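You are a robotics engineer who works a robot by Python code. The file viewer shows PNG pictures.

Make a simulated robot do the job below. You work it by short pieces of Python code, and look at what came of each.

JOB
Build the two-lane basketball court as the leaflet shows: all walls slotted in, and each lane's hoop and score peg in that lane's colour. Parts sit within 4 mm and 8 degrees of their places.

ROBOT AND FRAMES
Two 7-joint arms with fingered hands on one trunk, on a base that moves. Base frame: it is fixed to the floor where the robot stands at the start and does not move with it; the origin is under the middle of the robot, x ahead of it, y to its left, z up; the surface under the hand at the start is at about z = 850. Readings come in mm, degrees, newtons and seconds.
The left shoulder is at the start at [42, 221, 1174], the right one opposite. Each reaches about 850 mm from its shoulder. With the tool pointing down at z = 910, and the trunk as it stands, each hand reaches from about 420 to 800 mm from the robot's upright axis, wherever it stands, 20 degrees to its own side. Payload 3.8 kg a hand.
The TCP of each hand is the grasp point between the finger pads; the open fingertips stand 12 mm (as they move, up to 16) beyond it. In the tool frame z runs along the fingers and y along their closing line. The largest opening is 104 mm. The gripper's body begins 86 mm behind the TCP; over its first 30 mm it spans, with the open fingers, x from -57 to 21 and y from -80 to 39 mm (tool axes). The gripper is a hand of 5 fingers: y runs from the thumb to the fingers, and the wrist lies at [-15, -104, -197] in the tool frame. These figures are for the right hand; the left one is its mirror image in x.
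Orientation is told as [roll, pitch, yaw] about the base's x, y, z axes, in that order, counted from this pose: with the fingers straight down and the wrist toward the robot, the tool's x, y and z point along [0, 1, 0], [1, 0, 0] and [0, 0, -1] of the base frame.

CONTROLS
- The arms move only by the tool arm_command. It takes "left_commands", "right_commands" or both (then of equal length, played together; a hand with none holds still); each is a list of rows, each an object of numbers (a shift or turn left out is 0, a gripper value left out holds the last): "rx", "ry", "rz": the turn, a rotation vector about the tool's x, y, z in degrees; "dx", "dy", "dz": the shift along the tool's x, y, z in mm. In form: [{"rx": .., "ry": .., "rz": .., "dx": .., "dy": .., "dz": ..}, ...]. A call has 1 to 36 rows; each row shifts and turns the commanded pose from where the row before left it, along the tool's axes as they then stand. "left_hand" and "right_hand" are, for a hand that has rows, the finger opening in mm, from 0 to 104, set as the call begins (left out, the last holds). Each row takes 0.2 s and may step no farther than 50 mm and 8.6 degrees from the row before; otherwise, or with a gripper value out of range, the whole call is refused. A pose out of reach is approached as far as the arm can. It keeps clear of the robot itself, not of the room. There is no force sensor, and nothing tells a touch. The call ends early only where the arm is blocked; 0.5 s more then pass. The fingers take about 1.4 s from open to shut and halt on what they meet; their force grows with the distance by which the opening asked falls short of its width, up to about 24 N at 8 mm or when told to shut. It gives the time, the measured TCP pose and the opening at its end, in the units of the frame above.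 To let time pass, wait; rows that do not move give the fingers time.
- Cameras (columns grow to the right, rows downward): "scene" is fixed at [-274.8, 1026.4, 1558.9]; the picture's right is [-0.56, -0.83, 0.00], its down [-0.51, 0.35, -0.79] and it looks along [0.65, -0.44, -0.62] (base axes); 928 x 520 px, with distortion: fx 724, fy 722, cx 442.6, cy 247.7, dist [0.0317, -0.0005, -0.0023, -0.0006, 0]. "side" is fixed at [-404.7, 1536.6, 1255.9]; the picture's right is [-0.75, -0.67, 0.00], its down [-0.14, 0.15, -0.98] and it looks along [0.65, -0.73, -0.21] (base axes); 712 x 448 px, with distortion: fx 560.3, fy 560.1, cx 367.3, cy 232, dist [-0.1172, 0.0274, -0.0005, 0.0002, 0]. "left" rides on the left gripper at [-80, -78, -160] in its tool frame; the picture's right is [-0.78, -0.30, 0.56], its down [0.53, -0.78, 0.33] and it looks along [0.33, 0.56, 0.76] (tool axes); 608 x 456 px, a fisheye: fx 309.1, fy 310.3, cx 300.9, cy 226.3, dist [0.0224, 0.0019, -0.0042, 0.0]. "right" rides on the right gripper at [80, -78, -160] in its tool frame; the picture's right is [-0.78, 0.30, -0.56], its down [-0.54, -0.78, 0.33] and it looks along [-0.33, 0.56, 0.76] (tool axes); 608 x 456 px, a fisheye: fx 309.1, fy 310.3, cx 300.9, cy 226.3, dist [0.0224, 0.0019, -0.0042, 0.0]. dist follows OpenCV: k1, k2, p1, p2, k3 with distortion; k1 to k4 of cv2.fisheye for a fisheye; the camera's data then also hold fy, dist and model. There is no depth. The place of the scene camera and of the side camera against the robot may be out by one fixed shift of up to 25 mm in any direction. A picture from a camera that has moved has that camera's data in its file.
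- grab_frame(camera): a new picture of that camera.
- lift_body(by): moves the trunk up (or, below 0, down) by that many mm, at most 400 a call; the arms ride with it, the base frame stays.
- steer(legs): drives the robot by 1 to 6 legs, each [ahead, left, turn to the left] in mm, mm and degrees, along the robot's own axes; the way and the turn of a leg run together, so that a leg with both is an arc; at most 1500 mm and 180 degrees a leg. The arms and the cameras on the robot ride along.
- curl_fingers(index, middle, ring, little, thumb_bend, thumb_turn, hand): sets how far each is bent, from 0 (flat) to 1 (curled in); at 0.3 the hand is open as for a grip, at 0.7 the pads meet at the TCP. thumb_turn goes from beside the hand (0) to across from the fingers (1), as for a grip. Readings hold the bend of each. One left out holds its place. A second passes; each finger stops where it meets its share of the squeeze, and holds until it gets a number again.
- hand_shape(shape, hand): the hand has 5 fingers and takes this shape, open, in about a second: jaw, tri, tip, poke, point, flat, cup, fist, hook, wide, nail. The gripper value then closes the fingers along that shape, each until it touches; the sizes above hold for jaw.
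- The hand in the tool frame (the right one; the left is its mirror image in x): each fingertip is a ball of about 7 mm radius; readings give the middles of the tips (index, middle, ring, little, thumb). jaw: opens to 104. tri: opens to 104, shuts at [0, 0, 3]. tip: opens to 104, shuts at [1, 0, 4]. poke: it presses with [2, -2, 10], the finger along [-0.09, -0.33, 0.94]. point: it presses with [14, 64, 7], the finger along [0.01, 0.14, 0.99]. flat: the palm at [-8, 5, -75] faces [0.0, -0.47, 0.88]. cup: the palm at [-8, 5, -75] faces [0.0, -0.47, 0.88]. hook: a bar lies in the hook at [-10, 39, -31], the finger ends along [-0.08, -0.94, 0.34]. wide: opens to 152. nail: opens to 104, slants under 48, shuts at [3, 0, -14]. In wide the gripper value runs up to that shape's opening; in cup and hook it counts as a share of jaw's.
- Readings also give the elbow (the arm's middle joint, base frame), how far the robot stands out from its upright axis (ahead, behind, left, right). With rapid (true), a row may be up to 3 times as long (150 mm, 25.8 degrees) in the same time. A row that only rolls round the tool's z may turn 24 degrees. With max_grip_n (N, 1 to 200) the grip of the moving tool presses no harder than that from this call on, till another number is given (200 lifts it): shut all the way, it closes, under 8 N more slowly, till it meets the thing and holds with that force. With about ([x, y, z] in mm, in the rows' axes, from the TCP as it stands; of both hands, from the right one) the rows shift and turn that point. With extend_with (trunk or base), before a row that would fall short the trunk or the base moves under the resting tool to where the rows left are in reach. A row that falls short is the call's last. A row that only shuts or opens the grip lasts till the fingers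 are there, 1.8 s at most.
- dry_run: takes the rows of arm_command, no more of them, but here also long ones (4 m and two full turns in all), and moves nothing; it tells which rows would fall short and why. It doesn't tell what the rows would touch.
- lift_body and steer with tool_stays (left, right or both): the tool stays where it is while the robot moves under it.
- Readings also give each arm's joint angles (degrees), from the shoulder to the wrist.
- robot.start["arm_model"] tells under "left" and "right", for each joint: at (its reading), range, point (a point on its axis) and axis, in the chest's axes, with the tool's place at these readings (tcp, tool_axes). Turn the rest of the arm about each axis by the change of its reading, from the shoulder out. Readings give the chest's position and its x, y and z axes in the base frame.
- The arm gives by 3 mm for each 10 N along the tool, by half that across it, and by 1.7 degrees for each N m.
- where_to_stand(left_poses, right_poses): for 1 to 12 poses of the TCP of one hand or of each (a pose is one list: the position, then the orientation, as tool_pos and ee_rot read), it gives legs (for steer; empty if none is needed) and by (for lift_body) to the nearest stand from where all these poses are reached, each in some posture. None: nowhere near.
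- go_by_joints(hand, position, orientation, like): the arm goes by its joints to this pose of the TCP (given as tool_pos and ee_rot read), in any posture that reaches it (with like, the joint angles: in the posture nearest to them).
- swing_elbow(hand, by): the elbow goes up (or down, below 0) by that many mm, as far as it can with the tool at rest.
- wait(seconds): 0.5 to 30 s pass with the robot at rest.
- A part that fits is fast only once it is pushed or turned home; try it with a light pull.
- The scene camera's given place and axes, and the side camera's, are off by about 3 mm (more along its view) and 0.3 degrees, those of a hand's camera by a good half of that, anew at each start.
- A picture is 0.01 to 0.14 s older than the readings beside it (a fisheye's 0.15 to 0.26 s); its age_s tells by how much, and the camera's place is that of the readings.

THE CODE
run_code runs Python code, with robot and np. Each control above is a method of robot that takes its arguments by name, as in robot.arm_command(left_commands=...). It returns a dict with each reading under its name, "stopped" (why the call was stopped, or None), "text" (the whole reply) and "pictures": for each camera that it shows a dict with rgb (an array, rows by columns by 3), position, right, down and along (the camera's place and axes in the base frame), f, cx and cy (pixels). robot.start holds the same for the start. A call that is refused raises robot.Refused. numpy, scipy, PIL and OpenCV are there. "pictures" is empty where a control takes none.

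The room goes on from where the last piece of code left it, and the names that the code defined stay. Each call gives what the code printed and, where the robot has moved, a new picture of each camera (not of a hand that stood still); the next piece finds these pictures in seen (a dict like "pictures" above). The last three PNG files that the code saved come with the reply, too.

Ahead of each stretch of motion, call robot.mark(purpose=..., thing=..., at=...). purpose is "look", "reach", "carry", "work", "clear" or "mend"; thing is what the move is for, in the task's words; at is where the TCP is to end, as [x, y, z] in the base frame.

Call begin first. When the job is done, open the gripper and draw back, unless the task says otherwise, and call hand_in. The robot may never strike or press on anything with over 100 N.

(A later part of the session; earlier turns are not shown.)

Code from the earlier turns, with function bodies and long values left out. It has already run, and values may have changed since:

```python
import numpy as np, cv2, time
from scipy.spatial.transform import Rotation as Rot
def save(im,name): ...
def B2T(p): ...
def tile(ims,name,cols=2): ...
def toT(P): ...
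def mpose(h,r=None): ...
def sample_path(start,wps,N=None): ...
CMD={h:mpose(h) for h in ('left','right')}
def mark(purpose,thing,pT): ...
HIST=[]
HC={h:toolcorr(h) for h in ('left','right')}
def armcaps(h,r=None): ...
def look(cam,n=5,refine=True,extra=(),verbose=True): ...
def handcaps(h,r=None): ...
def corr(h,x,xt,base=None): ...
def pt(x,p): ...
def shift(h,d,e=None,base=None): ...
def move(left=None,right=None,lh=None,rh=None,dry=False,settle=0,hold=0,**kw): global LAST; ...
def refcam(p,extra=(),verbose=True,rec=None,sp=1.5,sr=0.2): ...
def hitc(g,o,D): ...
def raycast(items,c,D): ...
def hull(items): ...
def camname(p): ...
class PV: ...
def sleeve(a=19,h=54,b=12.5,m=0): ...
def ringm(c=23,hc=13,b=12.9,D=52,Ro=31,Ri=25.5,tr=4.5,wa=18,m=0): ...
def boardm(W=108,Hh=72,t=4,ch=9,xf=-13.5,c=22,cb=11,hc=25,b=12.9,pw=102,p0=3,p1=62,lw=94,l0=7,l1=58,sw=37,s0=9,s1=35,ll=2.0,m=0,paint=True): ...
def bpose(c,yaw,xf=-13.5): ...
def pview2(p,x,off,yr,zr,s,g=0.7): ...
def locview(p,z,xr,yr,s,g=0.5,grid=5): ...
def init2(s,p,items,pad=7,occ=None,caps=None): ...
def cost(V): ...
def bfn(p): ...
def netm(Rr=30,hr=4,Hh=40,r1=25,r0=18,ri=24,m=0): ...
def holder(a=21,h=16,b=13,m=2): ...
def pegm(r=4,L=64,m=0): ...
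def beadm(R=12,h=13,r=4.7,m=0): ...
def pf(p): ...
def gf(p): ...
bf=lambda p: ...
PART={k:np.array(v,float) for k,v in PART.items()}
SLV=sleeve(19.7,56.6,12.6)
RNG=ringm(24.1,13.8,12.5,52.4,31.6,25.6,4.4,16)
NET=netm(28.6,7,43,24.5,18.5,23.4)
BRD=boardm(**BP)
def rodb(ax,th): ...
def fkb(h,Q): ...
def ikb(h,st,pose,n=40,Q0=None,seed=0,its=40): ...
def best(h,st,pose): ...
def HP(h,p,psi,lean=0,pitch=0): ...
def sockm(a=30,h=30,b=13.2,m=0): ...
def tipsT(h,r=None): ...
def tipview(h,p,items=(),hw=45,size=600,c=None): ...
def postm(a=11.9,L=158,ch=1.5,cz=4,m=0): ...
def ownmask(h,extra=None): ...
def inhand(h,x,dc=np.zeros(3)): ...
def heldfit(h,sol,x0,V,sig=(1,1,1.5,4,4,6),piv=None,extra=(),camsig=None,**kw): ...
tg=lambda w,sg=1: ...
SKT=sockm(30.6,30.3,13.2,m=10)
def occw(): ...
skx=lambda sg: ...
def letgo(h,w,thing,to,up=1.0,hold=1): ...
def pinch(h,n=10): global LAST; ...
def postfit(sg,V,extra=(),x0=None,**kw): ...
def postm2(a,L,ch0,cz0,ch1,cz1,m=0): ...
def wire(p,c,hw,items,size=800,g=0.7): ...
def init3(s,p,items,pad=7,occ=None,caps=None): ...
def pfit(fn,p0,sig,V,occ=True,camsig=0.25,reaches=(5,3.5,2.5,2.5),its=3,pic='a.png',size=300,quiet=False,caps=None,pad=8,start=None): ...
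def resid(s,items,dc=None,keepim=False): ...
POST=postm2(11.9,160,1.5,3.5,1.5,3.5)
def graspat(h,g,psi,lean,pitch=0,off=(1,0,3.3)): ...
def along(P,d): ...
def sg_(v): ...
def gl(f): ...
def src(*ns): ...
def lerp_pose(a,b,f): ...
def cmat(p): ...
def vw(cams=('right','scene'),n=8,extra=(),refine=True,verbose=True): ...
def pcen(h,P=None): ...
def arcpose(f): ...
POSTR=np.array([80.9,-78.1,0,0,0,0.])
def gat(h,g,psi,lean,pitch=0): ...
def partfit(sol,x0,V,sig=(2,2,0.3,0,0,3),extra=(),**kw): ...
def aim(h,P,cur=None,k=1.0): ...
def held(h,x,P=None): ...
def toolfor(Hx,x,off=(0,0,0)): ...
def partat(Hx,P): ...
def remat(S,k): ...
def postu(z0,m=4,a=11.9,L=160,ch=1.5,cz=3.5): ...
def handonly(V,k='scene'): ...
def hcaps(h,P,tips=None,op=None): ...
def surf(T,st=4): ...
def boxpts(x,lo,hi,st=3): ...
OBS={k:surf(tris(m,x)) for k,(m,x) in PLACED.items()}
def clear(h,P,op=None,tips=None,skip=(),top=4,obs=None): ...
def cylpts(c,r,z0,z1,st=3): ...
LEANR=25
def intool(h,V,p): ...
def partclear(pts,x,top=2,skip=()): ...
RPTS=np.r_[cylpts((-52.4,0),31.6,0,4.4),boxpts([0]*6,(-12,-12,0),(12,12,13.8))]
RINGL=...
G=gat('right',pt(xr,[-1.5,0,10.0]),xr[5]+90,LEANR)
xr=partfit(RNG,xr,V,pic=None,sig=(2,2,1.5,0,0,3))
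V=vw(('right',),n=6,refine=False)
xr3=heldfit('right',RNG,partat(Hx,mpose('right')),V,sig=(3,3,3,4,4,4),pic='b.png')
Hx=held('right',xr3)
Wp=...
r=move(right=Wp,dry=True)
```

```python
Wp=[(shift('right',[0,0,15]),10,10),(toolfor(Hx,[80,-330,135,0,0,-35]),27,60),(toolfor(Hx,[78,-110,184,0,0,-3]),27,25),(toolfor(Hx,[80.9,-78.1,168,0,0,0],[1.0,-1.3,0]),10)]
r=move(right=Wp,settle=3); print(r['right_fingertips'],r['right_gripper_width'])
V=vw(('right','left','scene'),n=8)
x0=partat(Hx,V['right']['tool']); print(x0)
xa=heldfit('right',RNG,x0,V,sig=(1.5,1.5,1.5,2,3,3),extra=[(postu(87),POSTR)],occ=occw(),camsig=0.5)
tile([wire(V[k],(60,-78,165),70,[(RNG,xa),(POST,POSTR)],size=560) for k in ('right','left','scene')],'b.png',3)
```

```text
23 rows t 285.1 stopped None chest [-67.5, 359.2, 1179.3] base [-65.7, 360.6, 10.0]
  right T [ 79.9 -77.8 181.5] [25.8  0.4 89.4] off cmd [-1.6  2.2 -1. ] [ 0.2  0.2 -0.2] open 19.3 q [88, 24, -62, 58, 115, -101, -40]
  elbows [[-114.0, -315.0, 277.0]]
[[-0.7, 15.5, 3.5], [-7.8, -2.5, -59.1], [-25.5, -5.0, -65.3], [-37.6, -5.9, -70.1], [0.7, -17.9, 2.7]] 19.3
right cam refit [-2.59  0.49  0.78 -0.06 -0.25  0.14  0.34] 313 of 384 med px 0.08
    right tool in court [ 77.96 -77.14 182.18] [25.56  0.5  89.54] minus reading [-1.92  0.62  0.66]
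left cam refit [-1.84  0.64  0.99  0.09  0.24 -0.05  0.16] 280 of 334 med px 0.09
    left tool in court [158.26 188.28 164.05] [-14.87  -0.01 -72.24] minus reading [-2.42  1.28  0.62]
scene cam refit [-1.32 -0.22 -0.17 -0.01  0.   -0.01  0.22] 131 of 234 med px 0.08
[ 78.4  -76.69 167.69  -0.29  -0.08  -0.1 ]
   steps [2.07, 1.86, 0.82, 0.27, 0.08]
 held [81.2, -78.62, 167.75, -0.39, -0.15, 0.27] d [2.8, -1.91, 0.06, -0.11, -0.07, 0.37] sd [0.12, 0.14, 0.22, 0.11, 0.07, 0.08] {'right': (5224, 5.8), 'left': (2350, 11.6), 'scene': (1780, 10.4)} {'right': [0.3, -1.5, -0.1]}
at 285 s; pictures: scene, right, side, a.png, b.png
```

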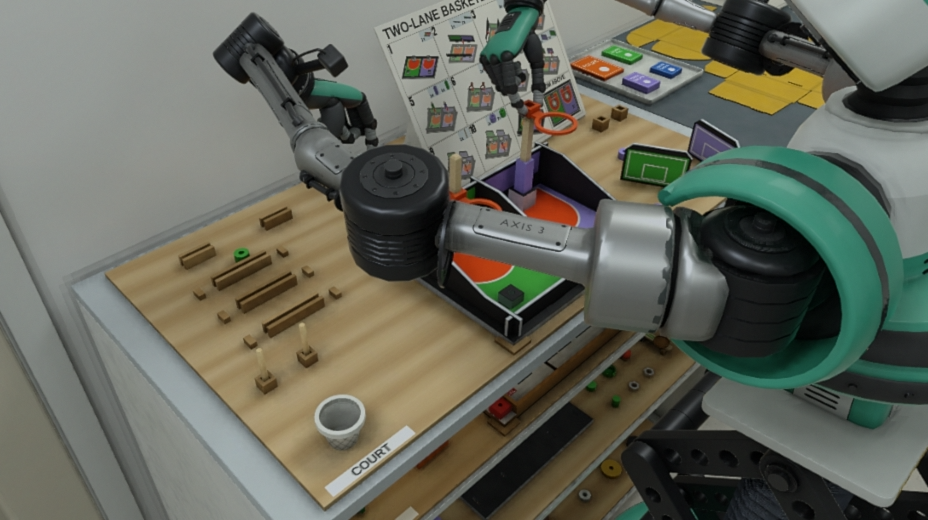

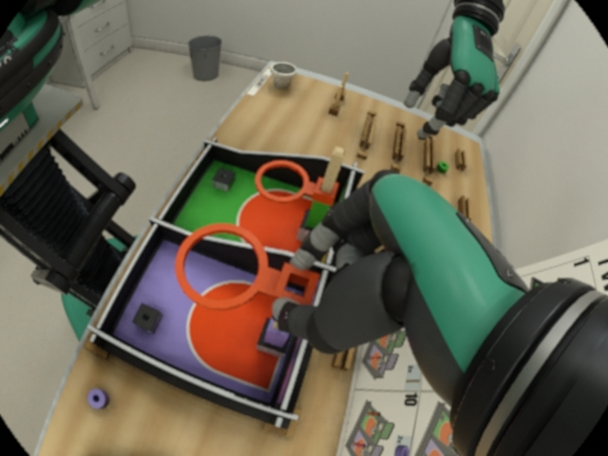

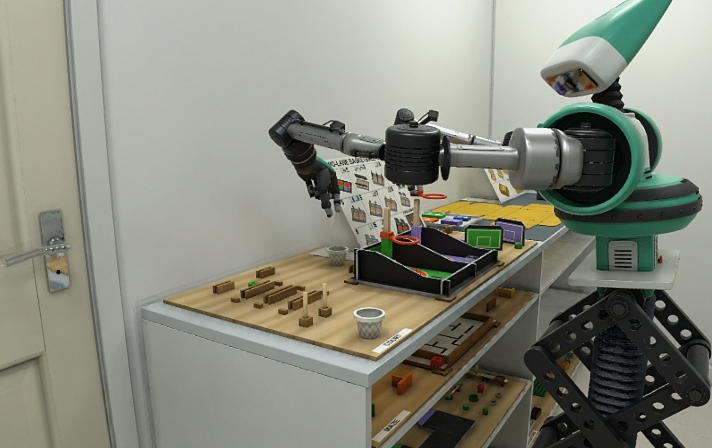

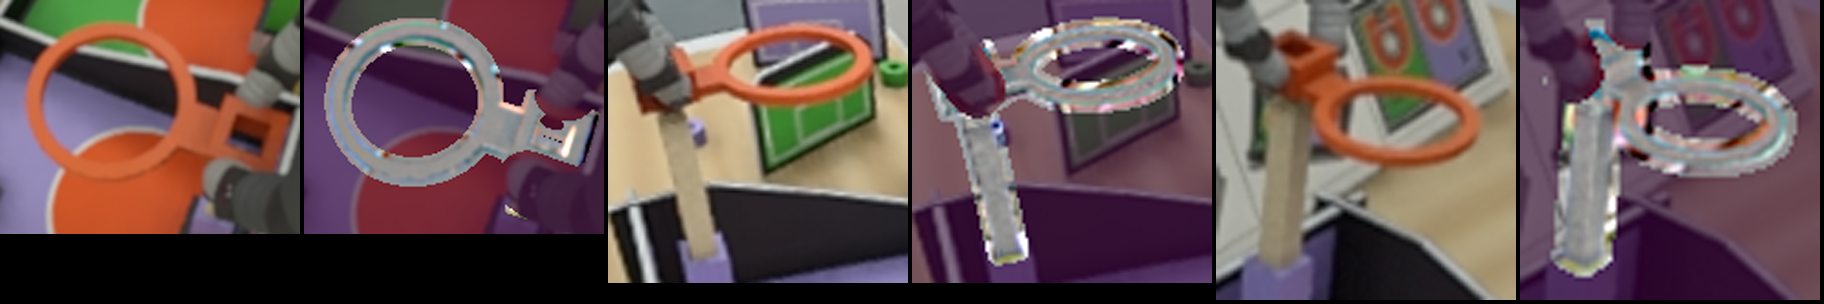

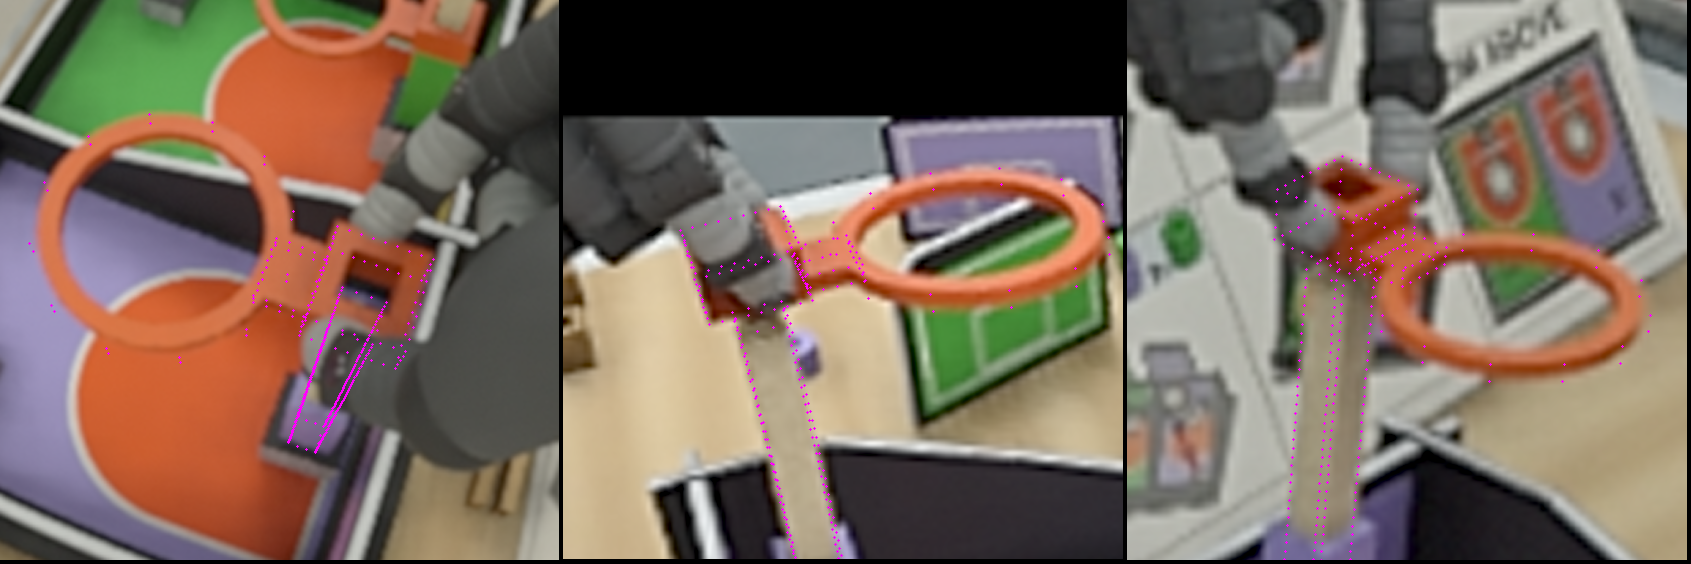

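```python
MT={}
for h in('left','right'):
    cs=[];Ms=[]
    for rec in HIST:
        if rec['cam']!=h: continue
        tp,R=mpose(h,rec['r']); cs.append(R.T@(np.array(rec['raw']['position'])-tp)); Ms.append(R.T@cmat(rec['raw']))
    cs=np.array(cs); print(h,len(cs),np.round(cs.mean(0),2),np.round(cs.std(0),2))
    U,_,Wt=np.linalg.svd(np.mean(Ms,0)); M_=U@Wt; print('  rot sd',np.round(np.degrees(Rot.from_matrix(np.array(Ms)@M_.T).as_rotvec()).std(0),3)); MT[h]=(cs.mean(0),M_)
EXR=[(postu(87),POSTR),(remat(SLV,5),[80.9,-78.1,29.9,0,0,0]),(remat(SKT,7),skx(-1))]
xa1=heldfit('right',RNG,xa,V,sig=(1.5,1.5,1.5,2,3,3),extra=EXR,occ=occw(),camsig=0.7)
xa2=heldfit('right',RNG,xa,{k:V[k] for k in('left','scene')},sig=(1.5,1.5,1.5,2,3,3),extra=[(postu(87),POSTR)],occ=occw(),camsig=0.5,pic=None)
xa3=heldfit('right',RNG,xa,{k:V[k] for k in('left','right')},sig=(1.5,1.5,1.5,2,3,3),extra=[(postu(87),POSTR)],occ=occw(),camsig=0.3,pic=None)
```

```text
left 66 [ -80.49  -77.99 -160.16] [0.89 0.81 0.8 ]
  rot sd [0.07 0.07 0.11]
right 99 [  80.16  -77.14 -159.84] [1.05 0.92 0.94]
  rot sd [0.06 0.07 0.08]
   steps [2.12, 0.33, 0.21, 0.11]
 held [81.41, -76.86, 168.77, -0.28, -0.14, 0.2] d [0.21, 1.74, 1.02, 0.11, 0.01, -0.07] sd [0.06, 0.12, 0.17, 0.1, 0.07, 0.08] {'right': (6181, 5.7), 'left': (3541, 9.8), 'scene': (2044, 9.2)} {'right': [0.5, 0.3, 0.9], 'left': [-0.3, 0.5, -0.0], 'scene': [0.5, 0.4, -0.2]}
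   steps [1.71, 0.36, 1.39, 0.72, 0.42, 0.26, 0.08]
 held [81.28, -77.91, 168.28, -0.36, 0.1, 0.04] d [0.12, 0.72, 0.55, 0.03, 0.25, -0.23] sd [0.13, 0.33, 0.31, 0.13, 0.13, 0.26] {'left': (2358, 11.8), 'scene': (1784, 10.1)} {}
   steps [1.1, 0.76, 0.13, 0.28, 0.2]
 held [81.07, -78.56, 167.79, -0.38, -0.17, 0.17] d [-0.13, 0.06, 0.04, 0.01, -0.03, -0.1] sd [0.12, 0.15, 0.2, 0.12, 0.09, 0.08] {'left': (2350, 11.6), 'right': (5267, 5.9)} {'right': [0.2, -1.3, -0.2]}
at 285 s; pictures: a.png
```

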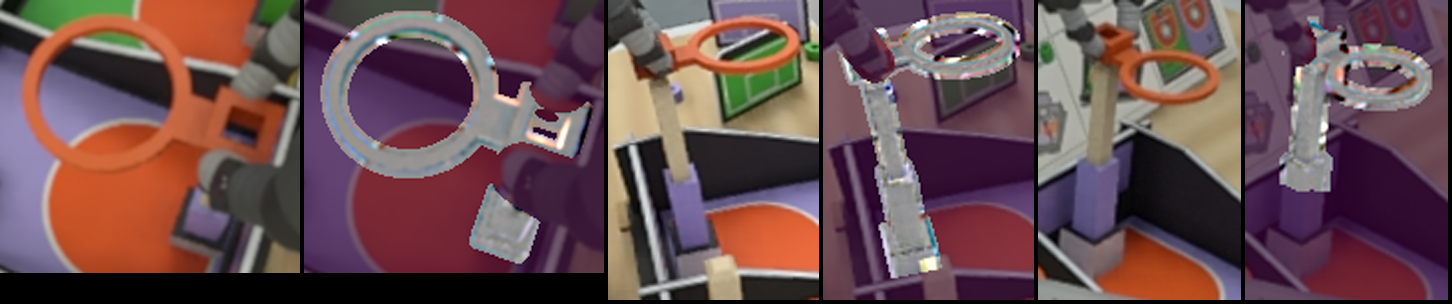

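```python
def vw(cams=('right','scene'),n=8,extra=(),refine=True,verbose=True):
    V={}
    for k in cams:
        p=look(k,n,refine=False); p['cam']=k
        p['caps']=[c for h in('left','right') for c in handcaps(h)+([] if h==k else armcaps(h))]
        if k in('left','right'): p['mask']=ownmask(k)
        p0=p
        if refine and k!='side':
            if verbose: print(k,end='')
            p=refcam(p,extra,verbose,**({'sp':1.0,'sr':0.03} if k=='scene' else {}))
        if k in('left','right'):
            D=cmat(p)@cmat(p0).T; tp,_=mpose(k); R=cmat(HIST[-1]['raw'])@MT[k][1].T
            p['tool']=(np.array(p['position'])-D@R@(MT[k][0]+HC[k][:3]),D@R)
            if verbose: print('   ',k,'tool',np.round(toT(p['tool'])[0],2),np.round(toT(p['tool'])[1],2),'minus cmd',np.round(B2T(p['tool'][0])-B2T(CMD[k][0]),2))
        V[k]=p
    return V
r=move(right=[(shift('right',[-0.3,-0.8,-5.8]),3)],settle=3); print(r['right_fingertips'],r['right_gripper_width'])
V=vw(('right','left','scene'),n=8); xt=[80.9,-78.1,162.6,0,0,0]
xa1=heldfit('right',RNG,xt,V,sig=(1.5,1.5,1.5,2,3,3),extra=EXR,occ=occw(),camsig=0.7)
xa2=heldfit('right',RNG,xt,{k:V[k] for k in('left','scene')},sig=(1.5,1.5,1.5,2,3,3),extra=[(postu(87),POSTR)],occ=occw(),camsig=0.5,pic=None)
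tile([wire(V[k],(81,-78,165),30,[(RNG[:1],xa1),(postu(140),POSTR)],size=500) for k in ('right','left','scene')],'b.png',3)
```

```text
5 rows t 286.2 stopped None chest [-67.5, 359.2, 1179.3] base [-65.7, 360.7, 10.0]
  right T [ 81.3 -80.  175.3] [25.9  0.5 89.3] off cmd [ 0.1  0.7 -1.4] [ 0.3  0.3 -0.3] open 19.3 q [87, 24, -62, 58, 114, -101, -41]
  elbows [[-112.0, -315.0, 276.0]]
[[-0.7, 15.5, 3.5], [-7.8, -2.5, -59.1], [-25.5, -5.0, -65.3], [-37.6, -5.9, -70.1], [0.7, -17.9, 2.7]] 19.3
right cam refit [-1.96  1.48  0.45 -0.15 -0.16 -0.01  0.3 ] 314 of 401 med px 0.1
    right tool [ 80.39 -78.06 176.79] [25.56  0.53 89.46] minus cmd [-0.79  2.66  0.09]
left cam refit [-1.72  0.94  0.72  0.07  0.25 -0.05  0.15] 278 of 334 med px 0.09
    left tool [157.98 188.72 163.33] [-14.73   0.04 -72.28] minus cmd [-2.02  3.72 -1.67]
scene cam refit [-1.31 -0.26 -0.2  -0.01  0.   -0.01  0.22] 131 of 234 med px 0.08
   steps [0.97, 0.26, 0.2, 0.1]
 held [81.49, -77.36, 163.06, -0.15, -0.07, 0.18] d [0.58, 0.76, 0.46, -0.15, -0.07, 0.18] sd [0.06, 0.11, 0.17, 0.1, 0.08, 0.08] {'right': (6158, 5.7), 'left': (3468, 10.1), 'scene': (2017, 9.6)} {'right': [0.5, 0.4, 1.0], 'scene': [0.5, 0.5, -0.2]}
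   steps [1.1, 0.66, 0.58, 0.11]
 held [81.42, -78.33, 162.9, -0.28, 0.02, 0.09] d [0.53, -0.19, 0.31, -0.28, 0.02, 0.09] sd [0.13, 0.36, 0.33, 0.13, 0.14, 0.28] {'left': (2294, 11.9), 'scene': (1752, 10.5)} {'scene': [0.4, 0.3, 0.0]}
at 286 s; pictures: scene, right, side, a.png, b.png
```

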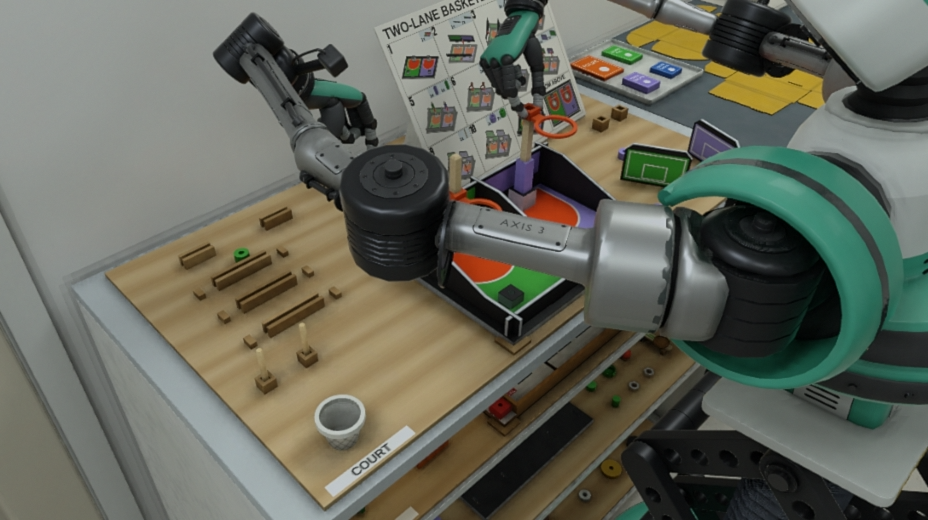

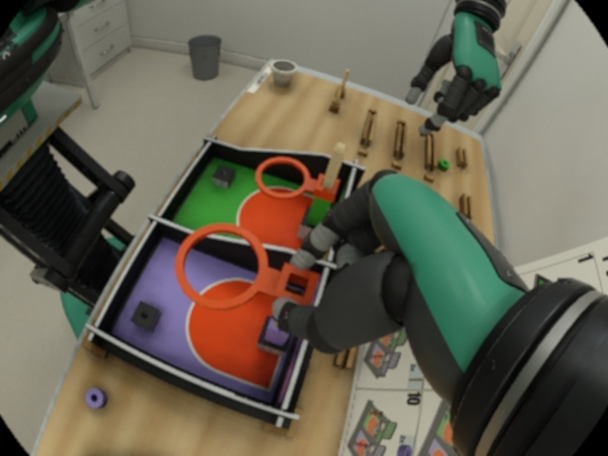

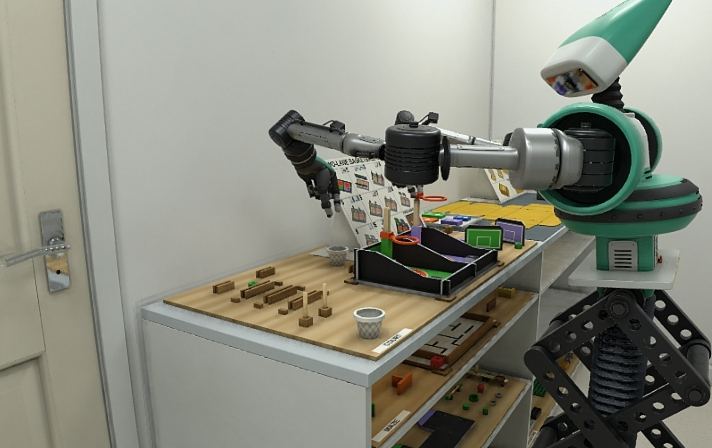

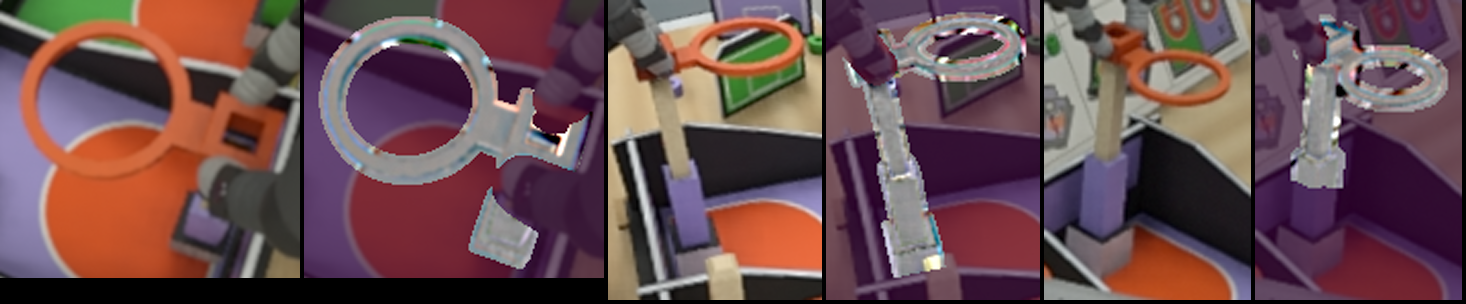

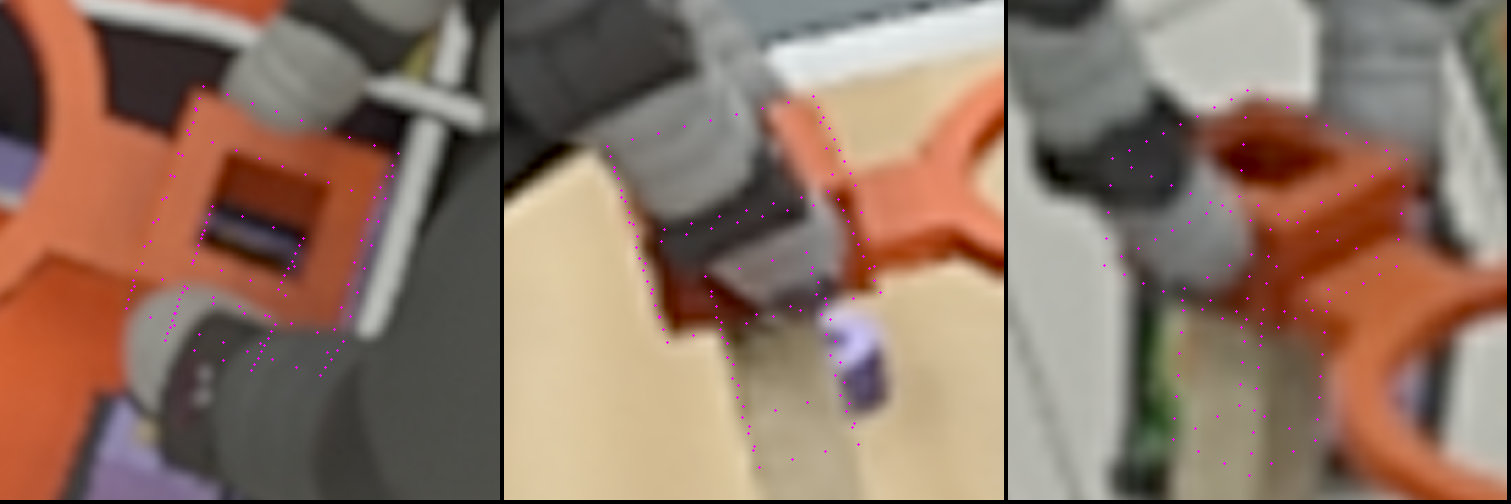

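```python
r=move(right=[(shift('right',[-0.5,-0.3,-2]),2),(shift('right',[-0.5,-0.3,-8.5]),2.5)],settle=2); print(r['right_fingertips'],r['right_gripper_width'])
V=vw(('right','left','scene'),n=8)
xa=heldfit('right',RNG,[80.9,-78.1,154.5,0,0,0],V,sig=(1.5,1.5,3,2,3,2),extra=EXR,occ=occw(),camsig=0.6)
print('in tool',intool('right',V,pt(xa,[-1.5,0,10])))
```

```text
7 rows t 287.7 stopped None chest [-67.5, 359.3, 1179.3] base [-65.7, 360.7, 10.0]
  right T [ 80.9 -80.3 168.2] [25.9  0.5 89.3] off cmd [0.2 0.8 0. ] [ 0.3  0.3 -0.3] open 19.3 q [86, 24, -63, 58, 114, -100, -41]
  elbows [[-114.0, -319.0, 272.0]]
[[-0.7, 15.5, 3.5], [-7.8, -2.5, -59.1], [-25.5, -5.0, -65.3], [-37.6, -5.9, -70.1], [0.7, -17.9, 2.7]] 19.3
right cam refit [-2.67  0.28  1.28 -0.18 -0.25  0.06  0.31] 319 of 401 med px 0.12
    right tool [ 79.48 -78.79 168.66] [25.51  0.5  89.47] minus cmd [-1.2   2.23  0.47]
left cam refit [-1.72  0.54  0.91  0.08  0.25 -0.05  0.16] 278 of 333 med px 0.08
    left tool [157.95 188.56 163.4 ] [-14.73   0.05 -72.28] minus cmd [-2.05  3.56 -1.6 ]
scene cam refit [-1.33 -0.24 -0.18 -0.01  0.01 -0.01  0.22] 131 of 234 med px 0.08
   steps [1.23, 0.49, 0.22, 0.12]
 held [80.66, -77.95, 155.02, -0.05, -0.13, 0.34] d [-0.25, 0.15, 0.52, -0.05, -0.13, 0.34] sd [0.06, 0.12, 0.16, 0.11, 0.08, 0.09] {'right': (6147, 5.9), 'left': (3370, 9.4), 'scene': (1930, 10.5)} {'right': [0.6, 0.3, 1.2], 'left': [-0.2, 0.5, 0.1], 'scene': [0.5, 0.2, 0.0]}
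in tool [-1.25  0.87  3.43]
at 288 s; pictures: scene, right, side, a.png
```

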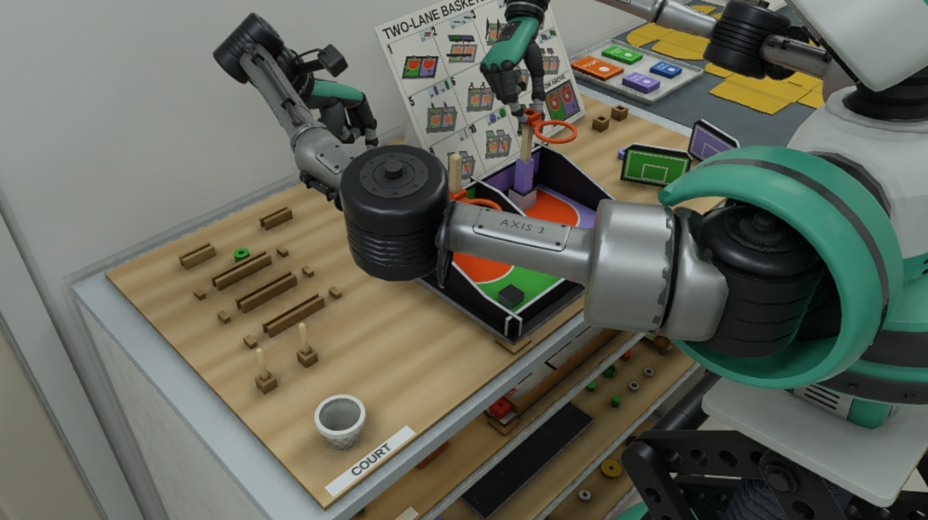

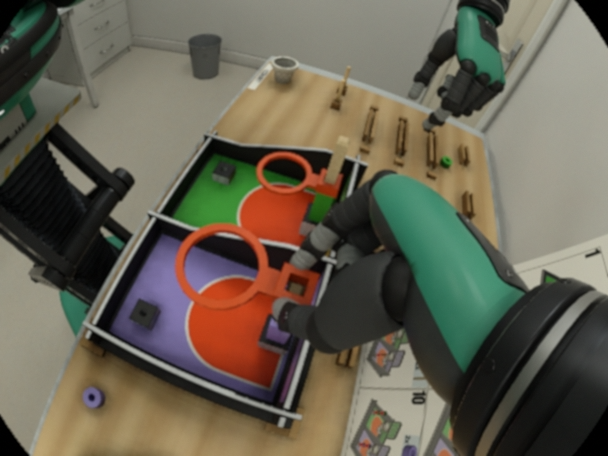

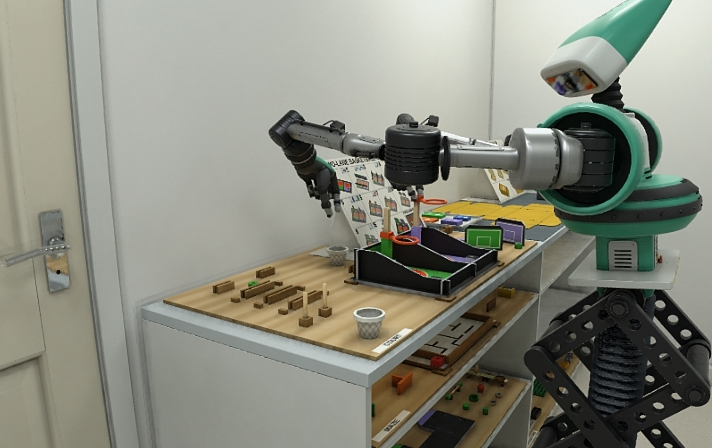

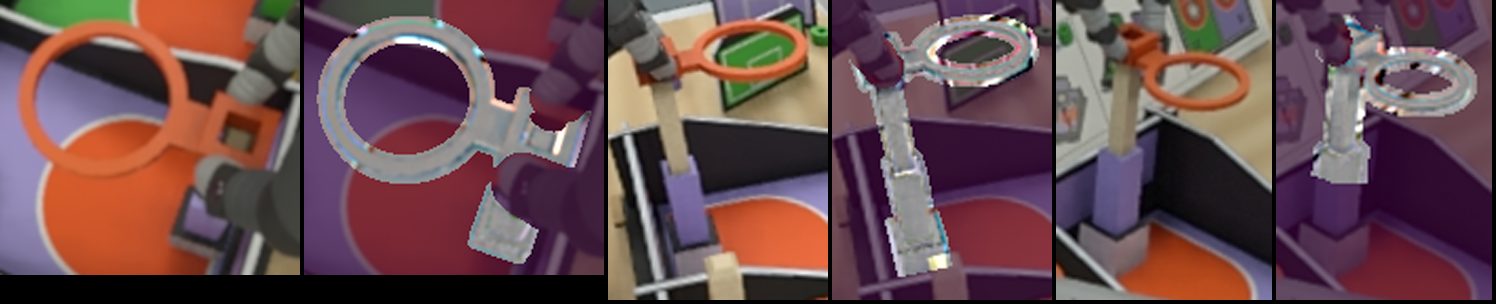

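```python
x3=np.array([80.8,-78.1,86.4,0,0,0]); mark('work','right ring',toT(corr('right',xa,x3))[0])
r=move(right=[(corr('right',xa,[80.8,-78.1,140,0,0,0]),6,4),(corr('right',xa,[80.8,-78.1,96,0,0,0]),11,4),(corr('right',xa,x3),5)],settle=2); print(r['right_fingertips'],r['right_gripper_width'])
V=vw(('right','left','scene'),n=8)
xa=heldfit('right',RNG,x3,V,sig=(1,1,3,2,3,2),extra=[(postu(100),POSTR),(remat(SLV,5),[80.9,-78.1,29.9,0,0,0])],occ=occw(),camsig=0.5)
OBS['ringR']=pt([80.9,-78.1,86.4,0,0,0],RPTS)
print([(np.round(g_[3].min(0),1).tolist(),np.round(g_[3].max(0),1).tolist(), None if h_ is None else np.round(h_[3].max(0),1).tolist()) for g_,h_,_,_ in BRD[:3]])
LEANB=27; GPB=np.array([-0.5,0,24])
for k,sg in(('GB',1),('PB',-1)):
    xb=np.array(PART[k],float); G=gat('right',pt(xb,GPB),xb[5]+90,LEANB); b_=best('right',(-427,1),G); print(k,np.round(toT(G)[0]),np.round(toT(G)[1]),b_ and (round(b_[0]),np.round(b_[1])),clear('right',G,op=42))
    Hx=held('right',xb,G)
    for w_ in(166,100):
        P_=toolfor(Hx,[80.9,sg*78.1,w_,0,0,0]); b_=best('right',(-427,1),P_); print('   ',w_,b_ and (round(b_[0]),np.round(b_[1])),clear('right',P_,op=38,top=3))
xb=np.array(PART['GB'],float); G=gat('right',pt(xb,GPB),xb[5]+90,LEANB)
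Wp=[(along(CMD['right'],[0,0,-75]),22,25),(HP('right',(50,-290,160),45,27),40,50),(along(G,[0,0,-60]),30)]
print([clear('right',P_,op=44,top=1) for P_ in sample_path(CMD['right'],Wp)])
r=move(right=Wp,dry=True)
```

```text
12 rows t 290.3 stopped None chest [-67.6, 359.3, 1179.3] base [-65.7, 360.7, 10.0]
  right T [ 79.9 -80.6  99.9] [25.8  0.2 89.4] off cmd [-0.9  0.6  0.4] [0.  0.  0.1] open 19.2 q [80, 24, -63, 58, 111, -96, -46]
  elbows [[-121.0, -317.0, 240.0]]
[[-0.7, 15.5, 3.5], [-7.8, -2.5, -59.1], [-25.5, -5.0, -65.3], [-37.6, -5.9, -70.1], [0.7, -17.9, 2.7]] 19.2
right cam refit [-3.81  0.48  1.79 -0.09 -0.27  0.12  0.3 ] 318 of 398 med px 0.09
    right tool [ 79.73 -79.49 100.4 ] [25.56  0.48 89.49] minus cmd [-1.1   1.69  0.84]
left cam refit [-1.73  0.83  0.78  0.07  0.25 -0.04  0.15] 277 of 333 med px 0.09
    left tool [157.92 188.82 163.4 ] [-14.73   0.03 -72.27] minus cmd [-2.08  3.82 -1.6 ]
scene cam refit [-1.35 -0.22 -0.18 -0.01  0.   -0.01  0.21] 129 of 234 med px 0.08
   steps [1.62, 1.07, 0.5, 0.36, 0.19]
 held [81.19, -77.98, 87.14, 0.92, -0.36, -0.2] d [0.32, -0.03, 0.68, 0.92, -0.36, -0.2] sd [0.05, 0.13, 0.14, 0.12, 0.09, 0.11] {'right': (6795, 5.7), 'left': (2385, 9.8), 'scene': (1412, 9.8)} {'right': [0.9, 1.2, 1.5], 'left': [0.0, 0.6, -0.5], 'scene': [1.2, 1.1, -0.4]}
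[([-16.0, -54.4, 0.0], [-11.1, 54.4, 72.8], None), ([-16.0, -54.4, 0.0], [-11.1, 54.4, 72.8], None), ([-11.2, -11.5, 0.0], [11.3, 11.5, 30.0], [6.4, 6.4, 31.0])]
GB [ -21. -311.   17.] [27.  0. 27.] (35, array([  92.,   92., -106.,  109.,  126.,  -43.,  -25.])) [(0.7, 'GB', 'idx2'), (26.5, 'pb2', 'lit1'), (41.1, 'PB', 'wrist'), (56.7, 'gb1', 'th2')]
    166 (24, array([101.,   1., -87.,  38., 135., -90., -42.])) [(25.9, 'postL', 'idx2'), (80.5, 'ringL', 'idx2'), (94.2, 'slvL', 'idx2')]
    100 (25, array([ 95.,   2., -89.,  40., 133., -85., -46.])) [(10.5, 'postL', 'idx2'), (17.5, 'ringL', 'idx2'), (30.4, 'slvL', 'idx2')]
PB [ -70. -435.   17.] [ 27.   0. -18.] (23, array([ 107.,  123., -118.,  121.,   91.,  -34.,   18.])) [(0.7, 'PB', 'idx2'), (37.9, 'gb1', 'th2'), (93.0, 'GB', 'th2'), (124.4, 'pb2', 'idx2')]
    166 (21, array([105.,  26., -96.,  56., 143., -93., -49.])) [(25.9, 'postR', 'idx2'), (80.5, 'ringR', 'idx2'), (94.2, 'slvR', 'idx2')]
    100 (25, array([ 95.,  27., -90.,  57., 134., -90., -51.])) [(10.5, 'postR', 'idx2'), (17.5, 'ringR', 'idx2'), (30.4, 'slvR', 'idx2')]
[[(5.9, 'ringR', 'idx2')], [(11.6, 'postR', 'idx2')], [(16.1, 'postR', 'idx2')], [(11.5, 'postR', 'idx2')], [(15.2, 'postR', 'idx2')], [(44.2, 'postR', 'idx2')], [(77.3, 'postR', 'idx2')], [(89.4, 'bw', 'idx2')], [(85.0, 'GB', 'th2')], [(76.0, 'GB', 'th2')], [(57.5, 'GB', 'idx2')], [(37.5, 'GB', 'idx2')], [(28.0, 'GB', 'idx2')], [(28.1, 'GB', 'idx2')]]
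14 rows; every row is in reach
right fingertips at the last pose, as now bent (base frame): [[415.0, 113.0, 937.0], [422.0, 74.0, 989.0], [430.0, 58.0, 987.0], [437.0, 47.0, 986.0], [388.0, 92.0, 938.0]]
at 290 s; pictures: scene, right, side, a.png
```

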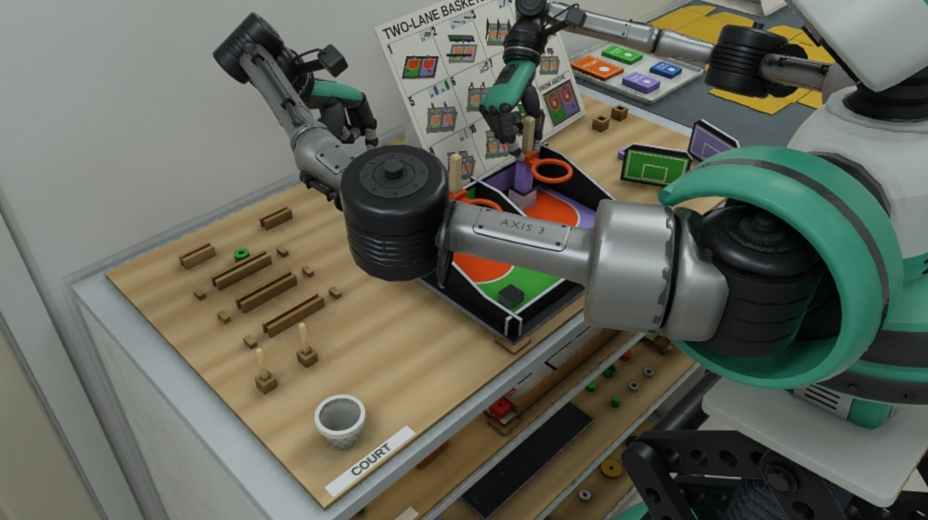

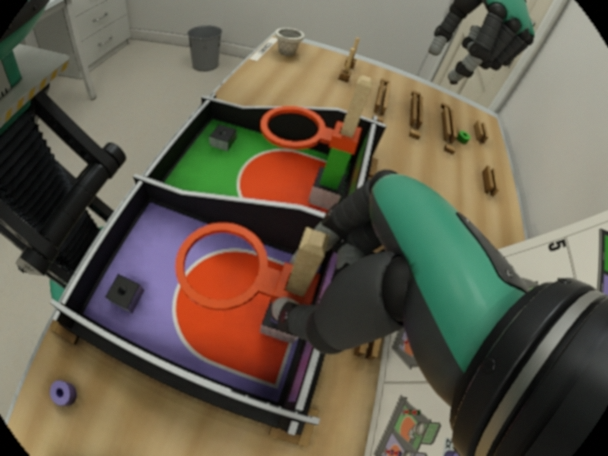

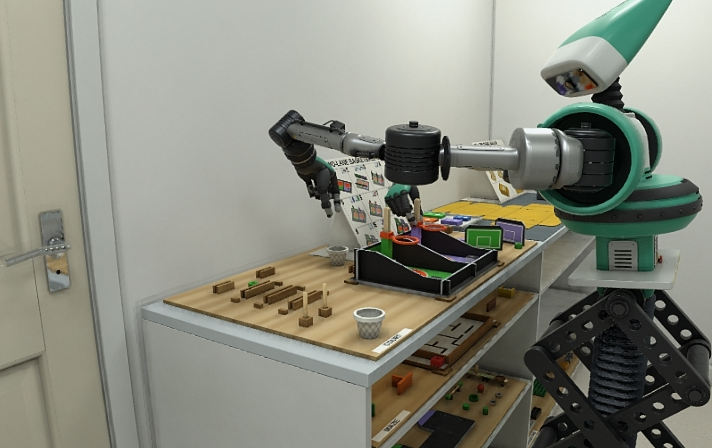

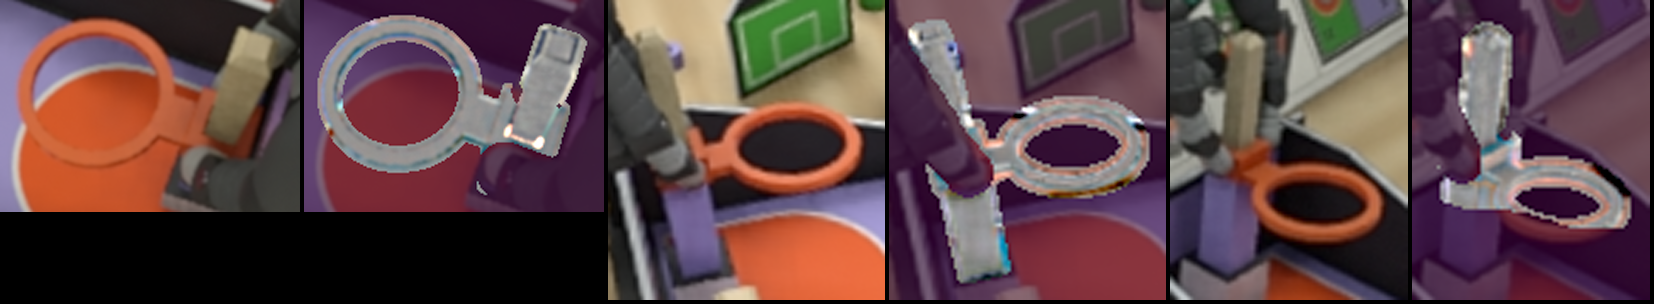

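```python
letgo('right',44,'right ring',toT(along(G,[0,0,-60]))[0],up=0.5,hold=1)
Wp=[(along(CMD['right'],[0,0,-92]),24,20),(HP('right',(55,-280,170),47,27),40,50),(along(G,[0,0,-60]),30)]
print([clear('right',P_,op=44,top=1) for P_ in sample_path(CMD['right'],Wp)][:8])
r=move(right=Wp,settle=2)
V=vw(('left','right','scene'),n=8)
RINGR=partfit(RNG,[80.9,-78.1,86.6,0,-2,0],V,sig=(.7,.7,2,2,3,3),extra=[(postu(100),POSTR),(remat(SLV,5),[80.9,-78.1,29.9,0,0,0])],occ=occw())
print(pt(RINGR,[-52.4,0,4.4]),pt(RINGL,[-52.4,0,4.4]))
print([(np.round(g_[3].min(0),1).tolist(),np.round(g_[3].max(0),1).tolist()) for g_,h_,_,_ in NET])
```

```text
2 rows t 292.0 stopped None chest [-67.5, 359.2, 1179.3] base [-65.7, 360.7, 10.0]
  right T [ 79.9 -80.7  99.6] [25.7  0.3 89.5] off cmd [-1.   0.5 -0.4] [-0.1  0.1  0.2] open 43.4 q [80, 24, -63, 58, 110, -96, -46]
  elbows [[-121.0, -317.0, 240.0]]
  tips [[0.0, 28.9, 3.9], [-7.5, -4.1, -47.7], [-25.5, -6.8, -55.6], [-36.3, -8.1, -61.7], [0.7, -30.5, 2.3]]
[[(6.5, 'ringR', 'idx2')], [(12.0, 'postR', 'idx2')], [(17.5, 'postR', 'idx2')], [(25.7, 'postR', 'idx2')], [(21.0, 'postR', 'idx2')], [(30.0, 'postR', 'idx2')], [(57.2, 'postR', 'idx2')], [(88.9, 'postR', 'idx2')]]
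17 rows t 295.5 stopped None chest [-67.3, 358.8, 1178.8] base [-65.7, 360.7, 10.0]
  right T [  -8.8 -334.1   70.3] [27.   0.  26.7] off cmd [-0.3  1.1 -0. ] [0. 0. 0.] open 43.4 q [54, 94, -60, 106, 129, -50, -24]
  elbows [[-375.0, -517.0, 312.0]]
left cam refit [-2.09  0.66  0.98  0.06  0.23 -0.04  0.17] 272 of 334 med px 0.08
    left tool [157.62 188.48 163.52] [-14.72   0.02 -72.27] minus cmd [-2.38  3.48 -1.48]
right cam refit [-0.26  0.61  0.42 -0.06 -0.03 -0.01  0.52] 217 of 244 med px 0.1
    right tool [  -9.65 -333.78   70.37] [26.93 -0.03 26.8 ] minus cmd [-1.17  1.42  0.02]
scene cam refit [-1.29 -0.3  -0.24 -0.01  0.01 -0.01  0.22] 127 of 234 med px 0.07
   steps [1.75, 0.64, 0.18, 0.14]
 part [81.54, -78.6, 86.68, 0.04, -2.92, 0.07] sd [0.08, 0.17, 0.13, 0.1, 0.08, 0.13] {'left': (3013, 9.3), 'right': (4171, 6.4), 'scene': (1596, 10.3)} {'left': [0.0, 0.4, -0.4], 'right': [0.6, 0.4, 0.3], 'scene': [0.7, 0.7, -0.3]}
[ 28.98 -78.67  88.4 ] [29.1  78.23 88.55]
[([-29.7, -29.7, 36.0], [29.7, 29.7, 43.0]), ([-24.5, -24.5, 0.0], [24.5, 24.5, 36.0])]
at 296 s; pictures: scene, right, side, a.png
```

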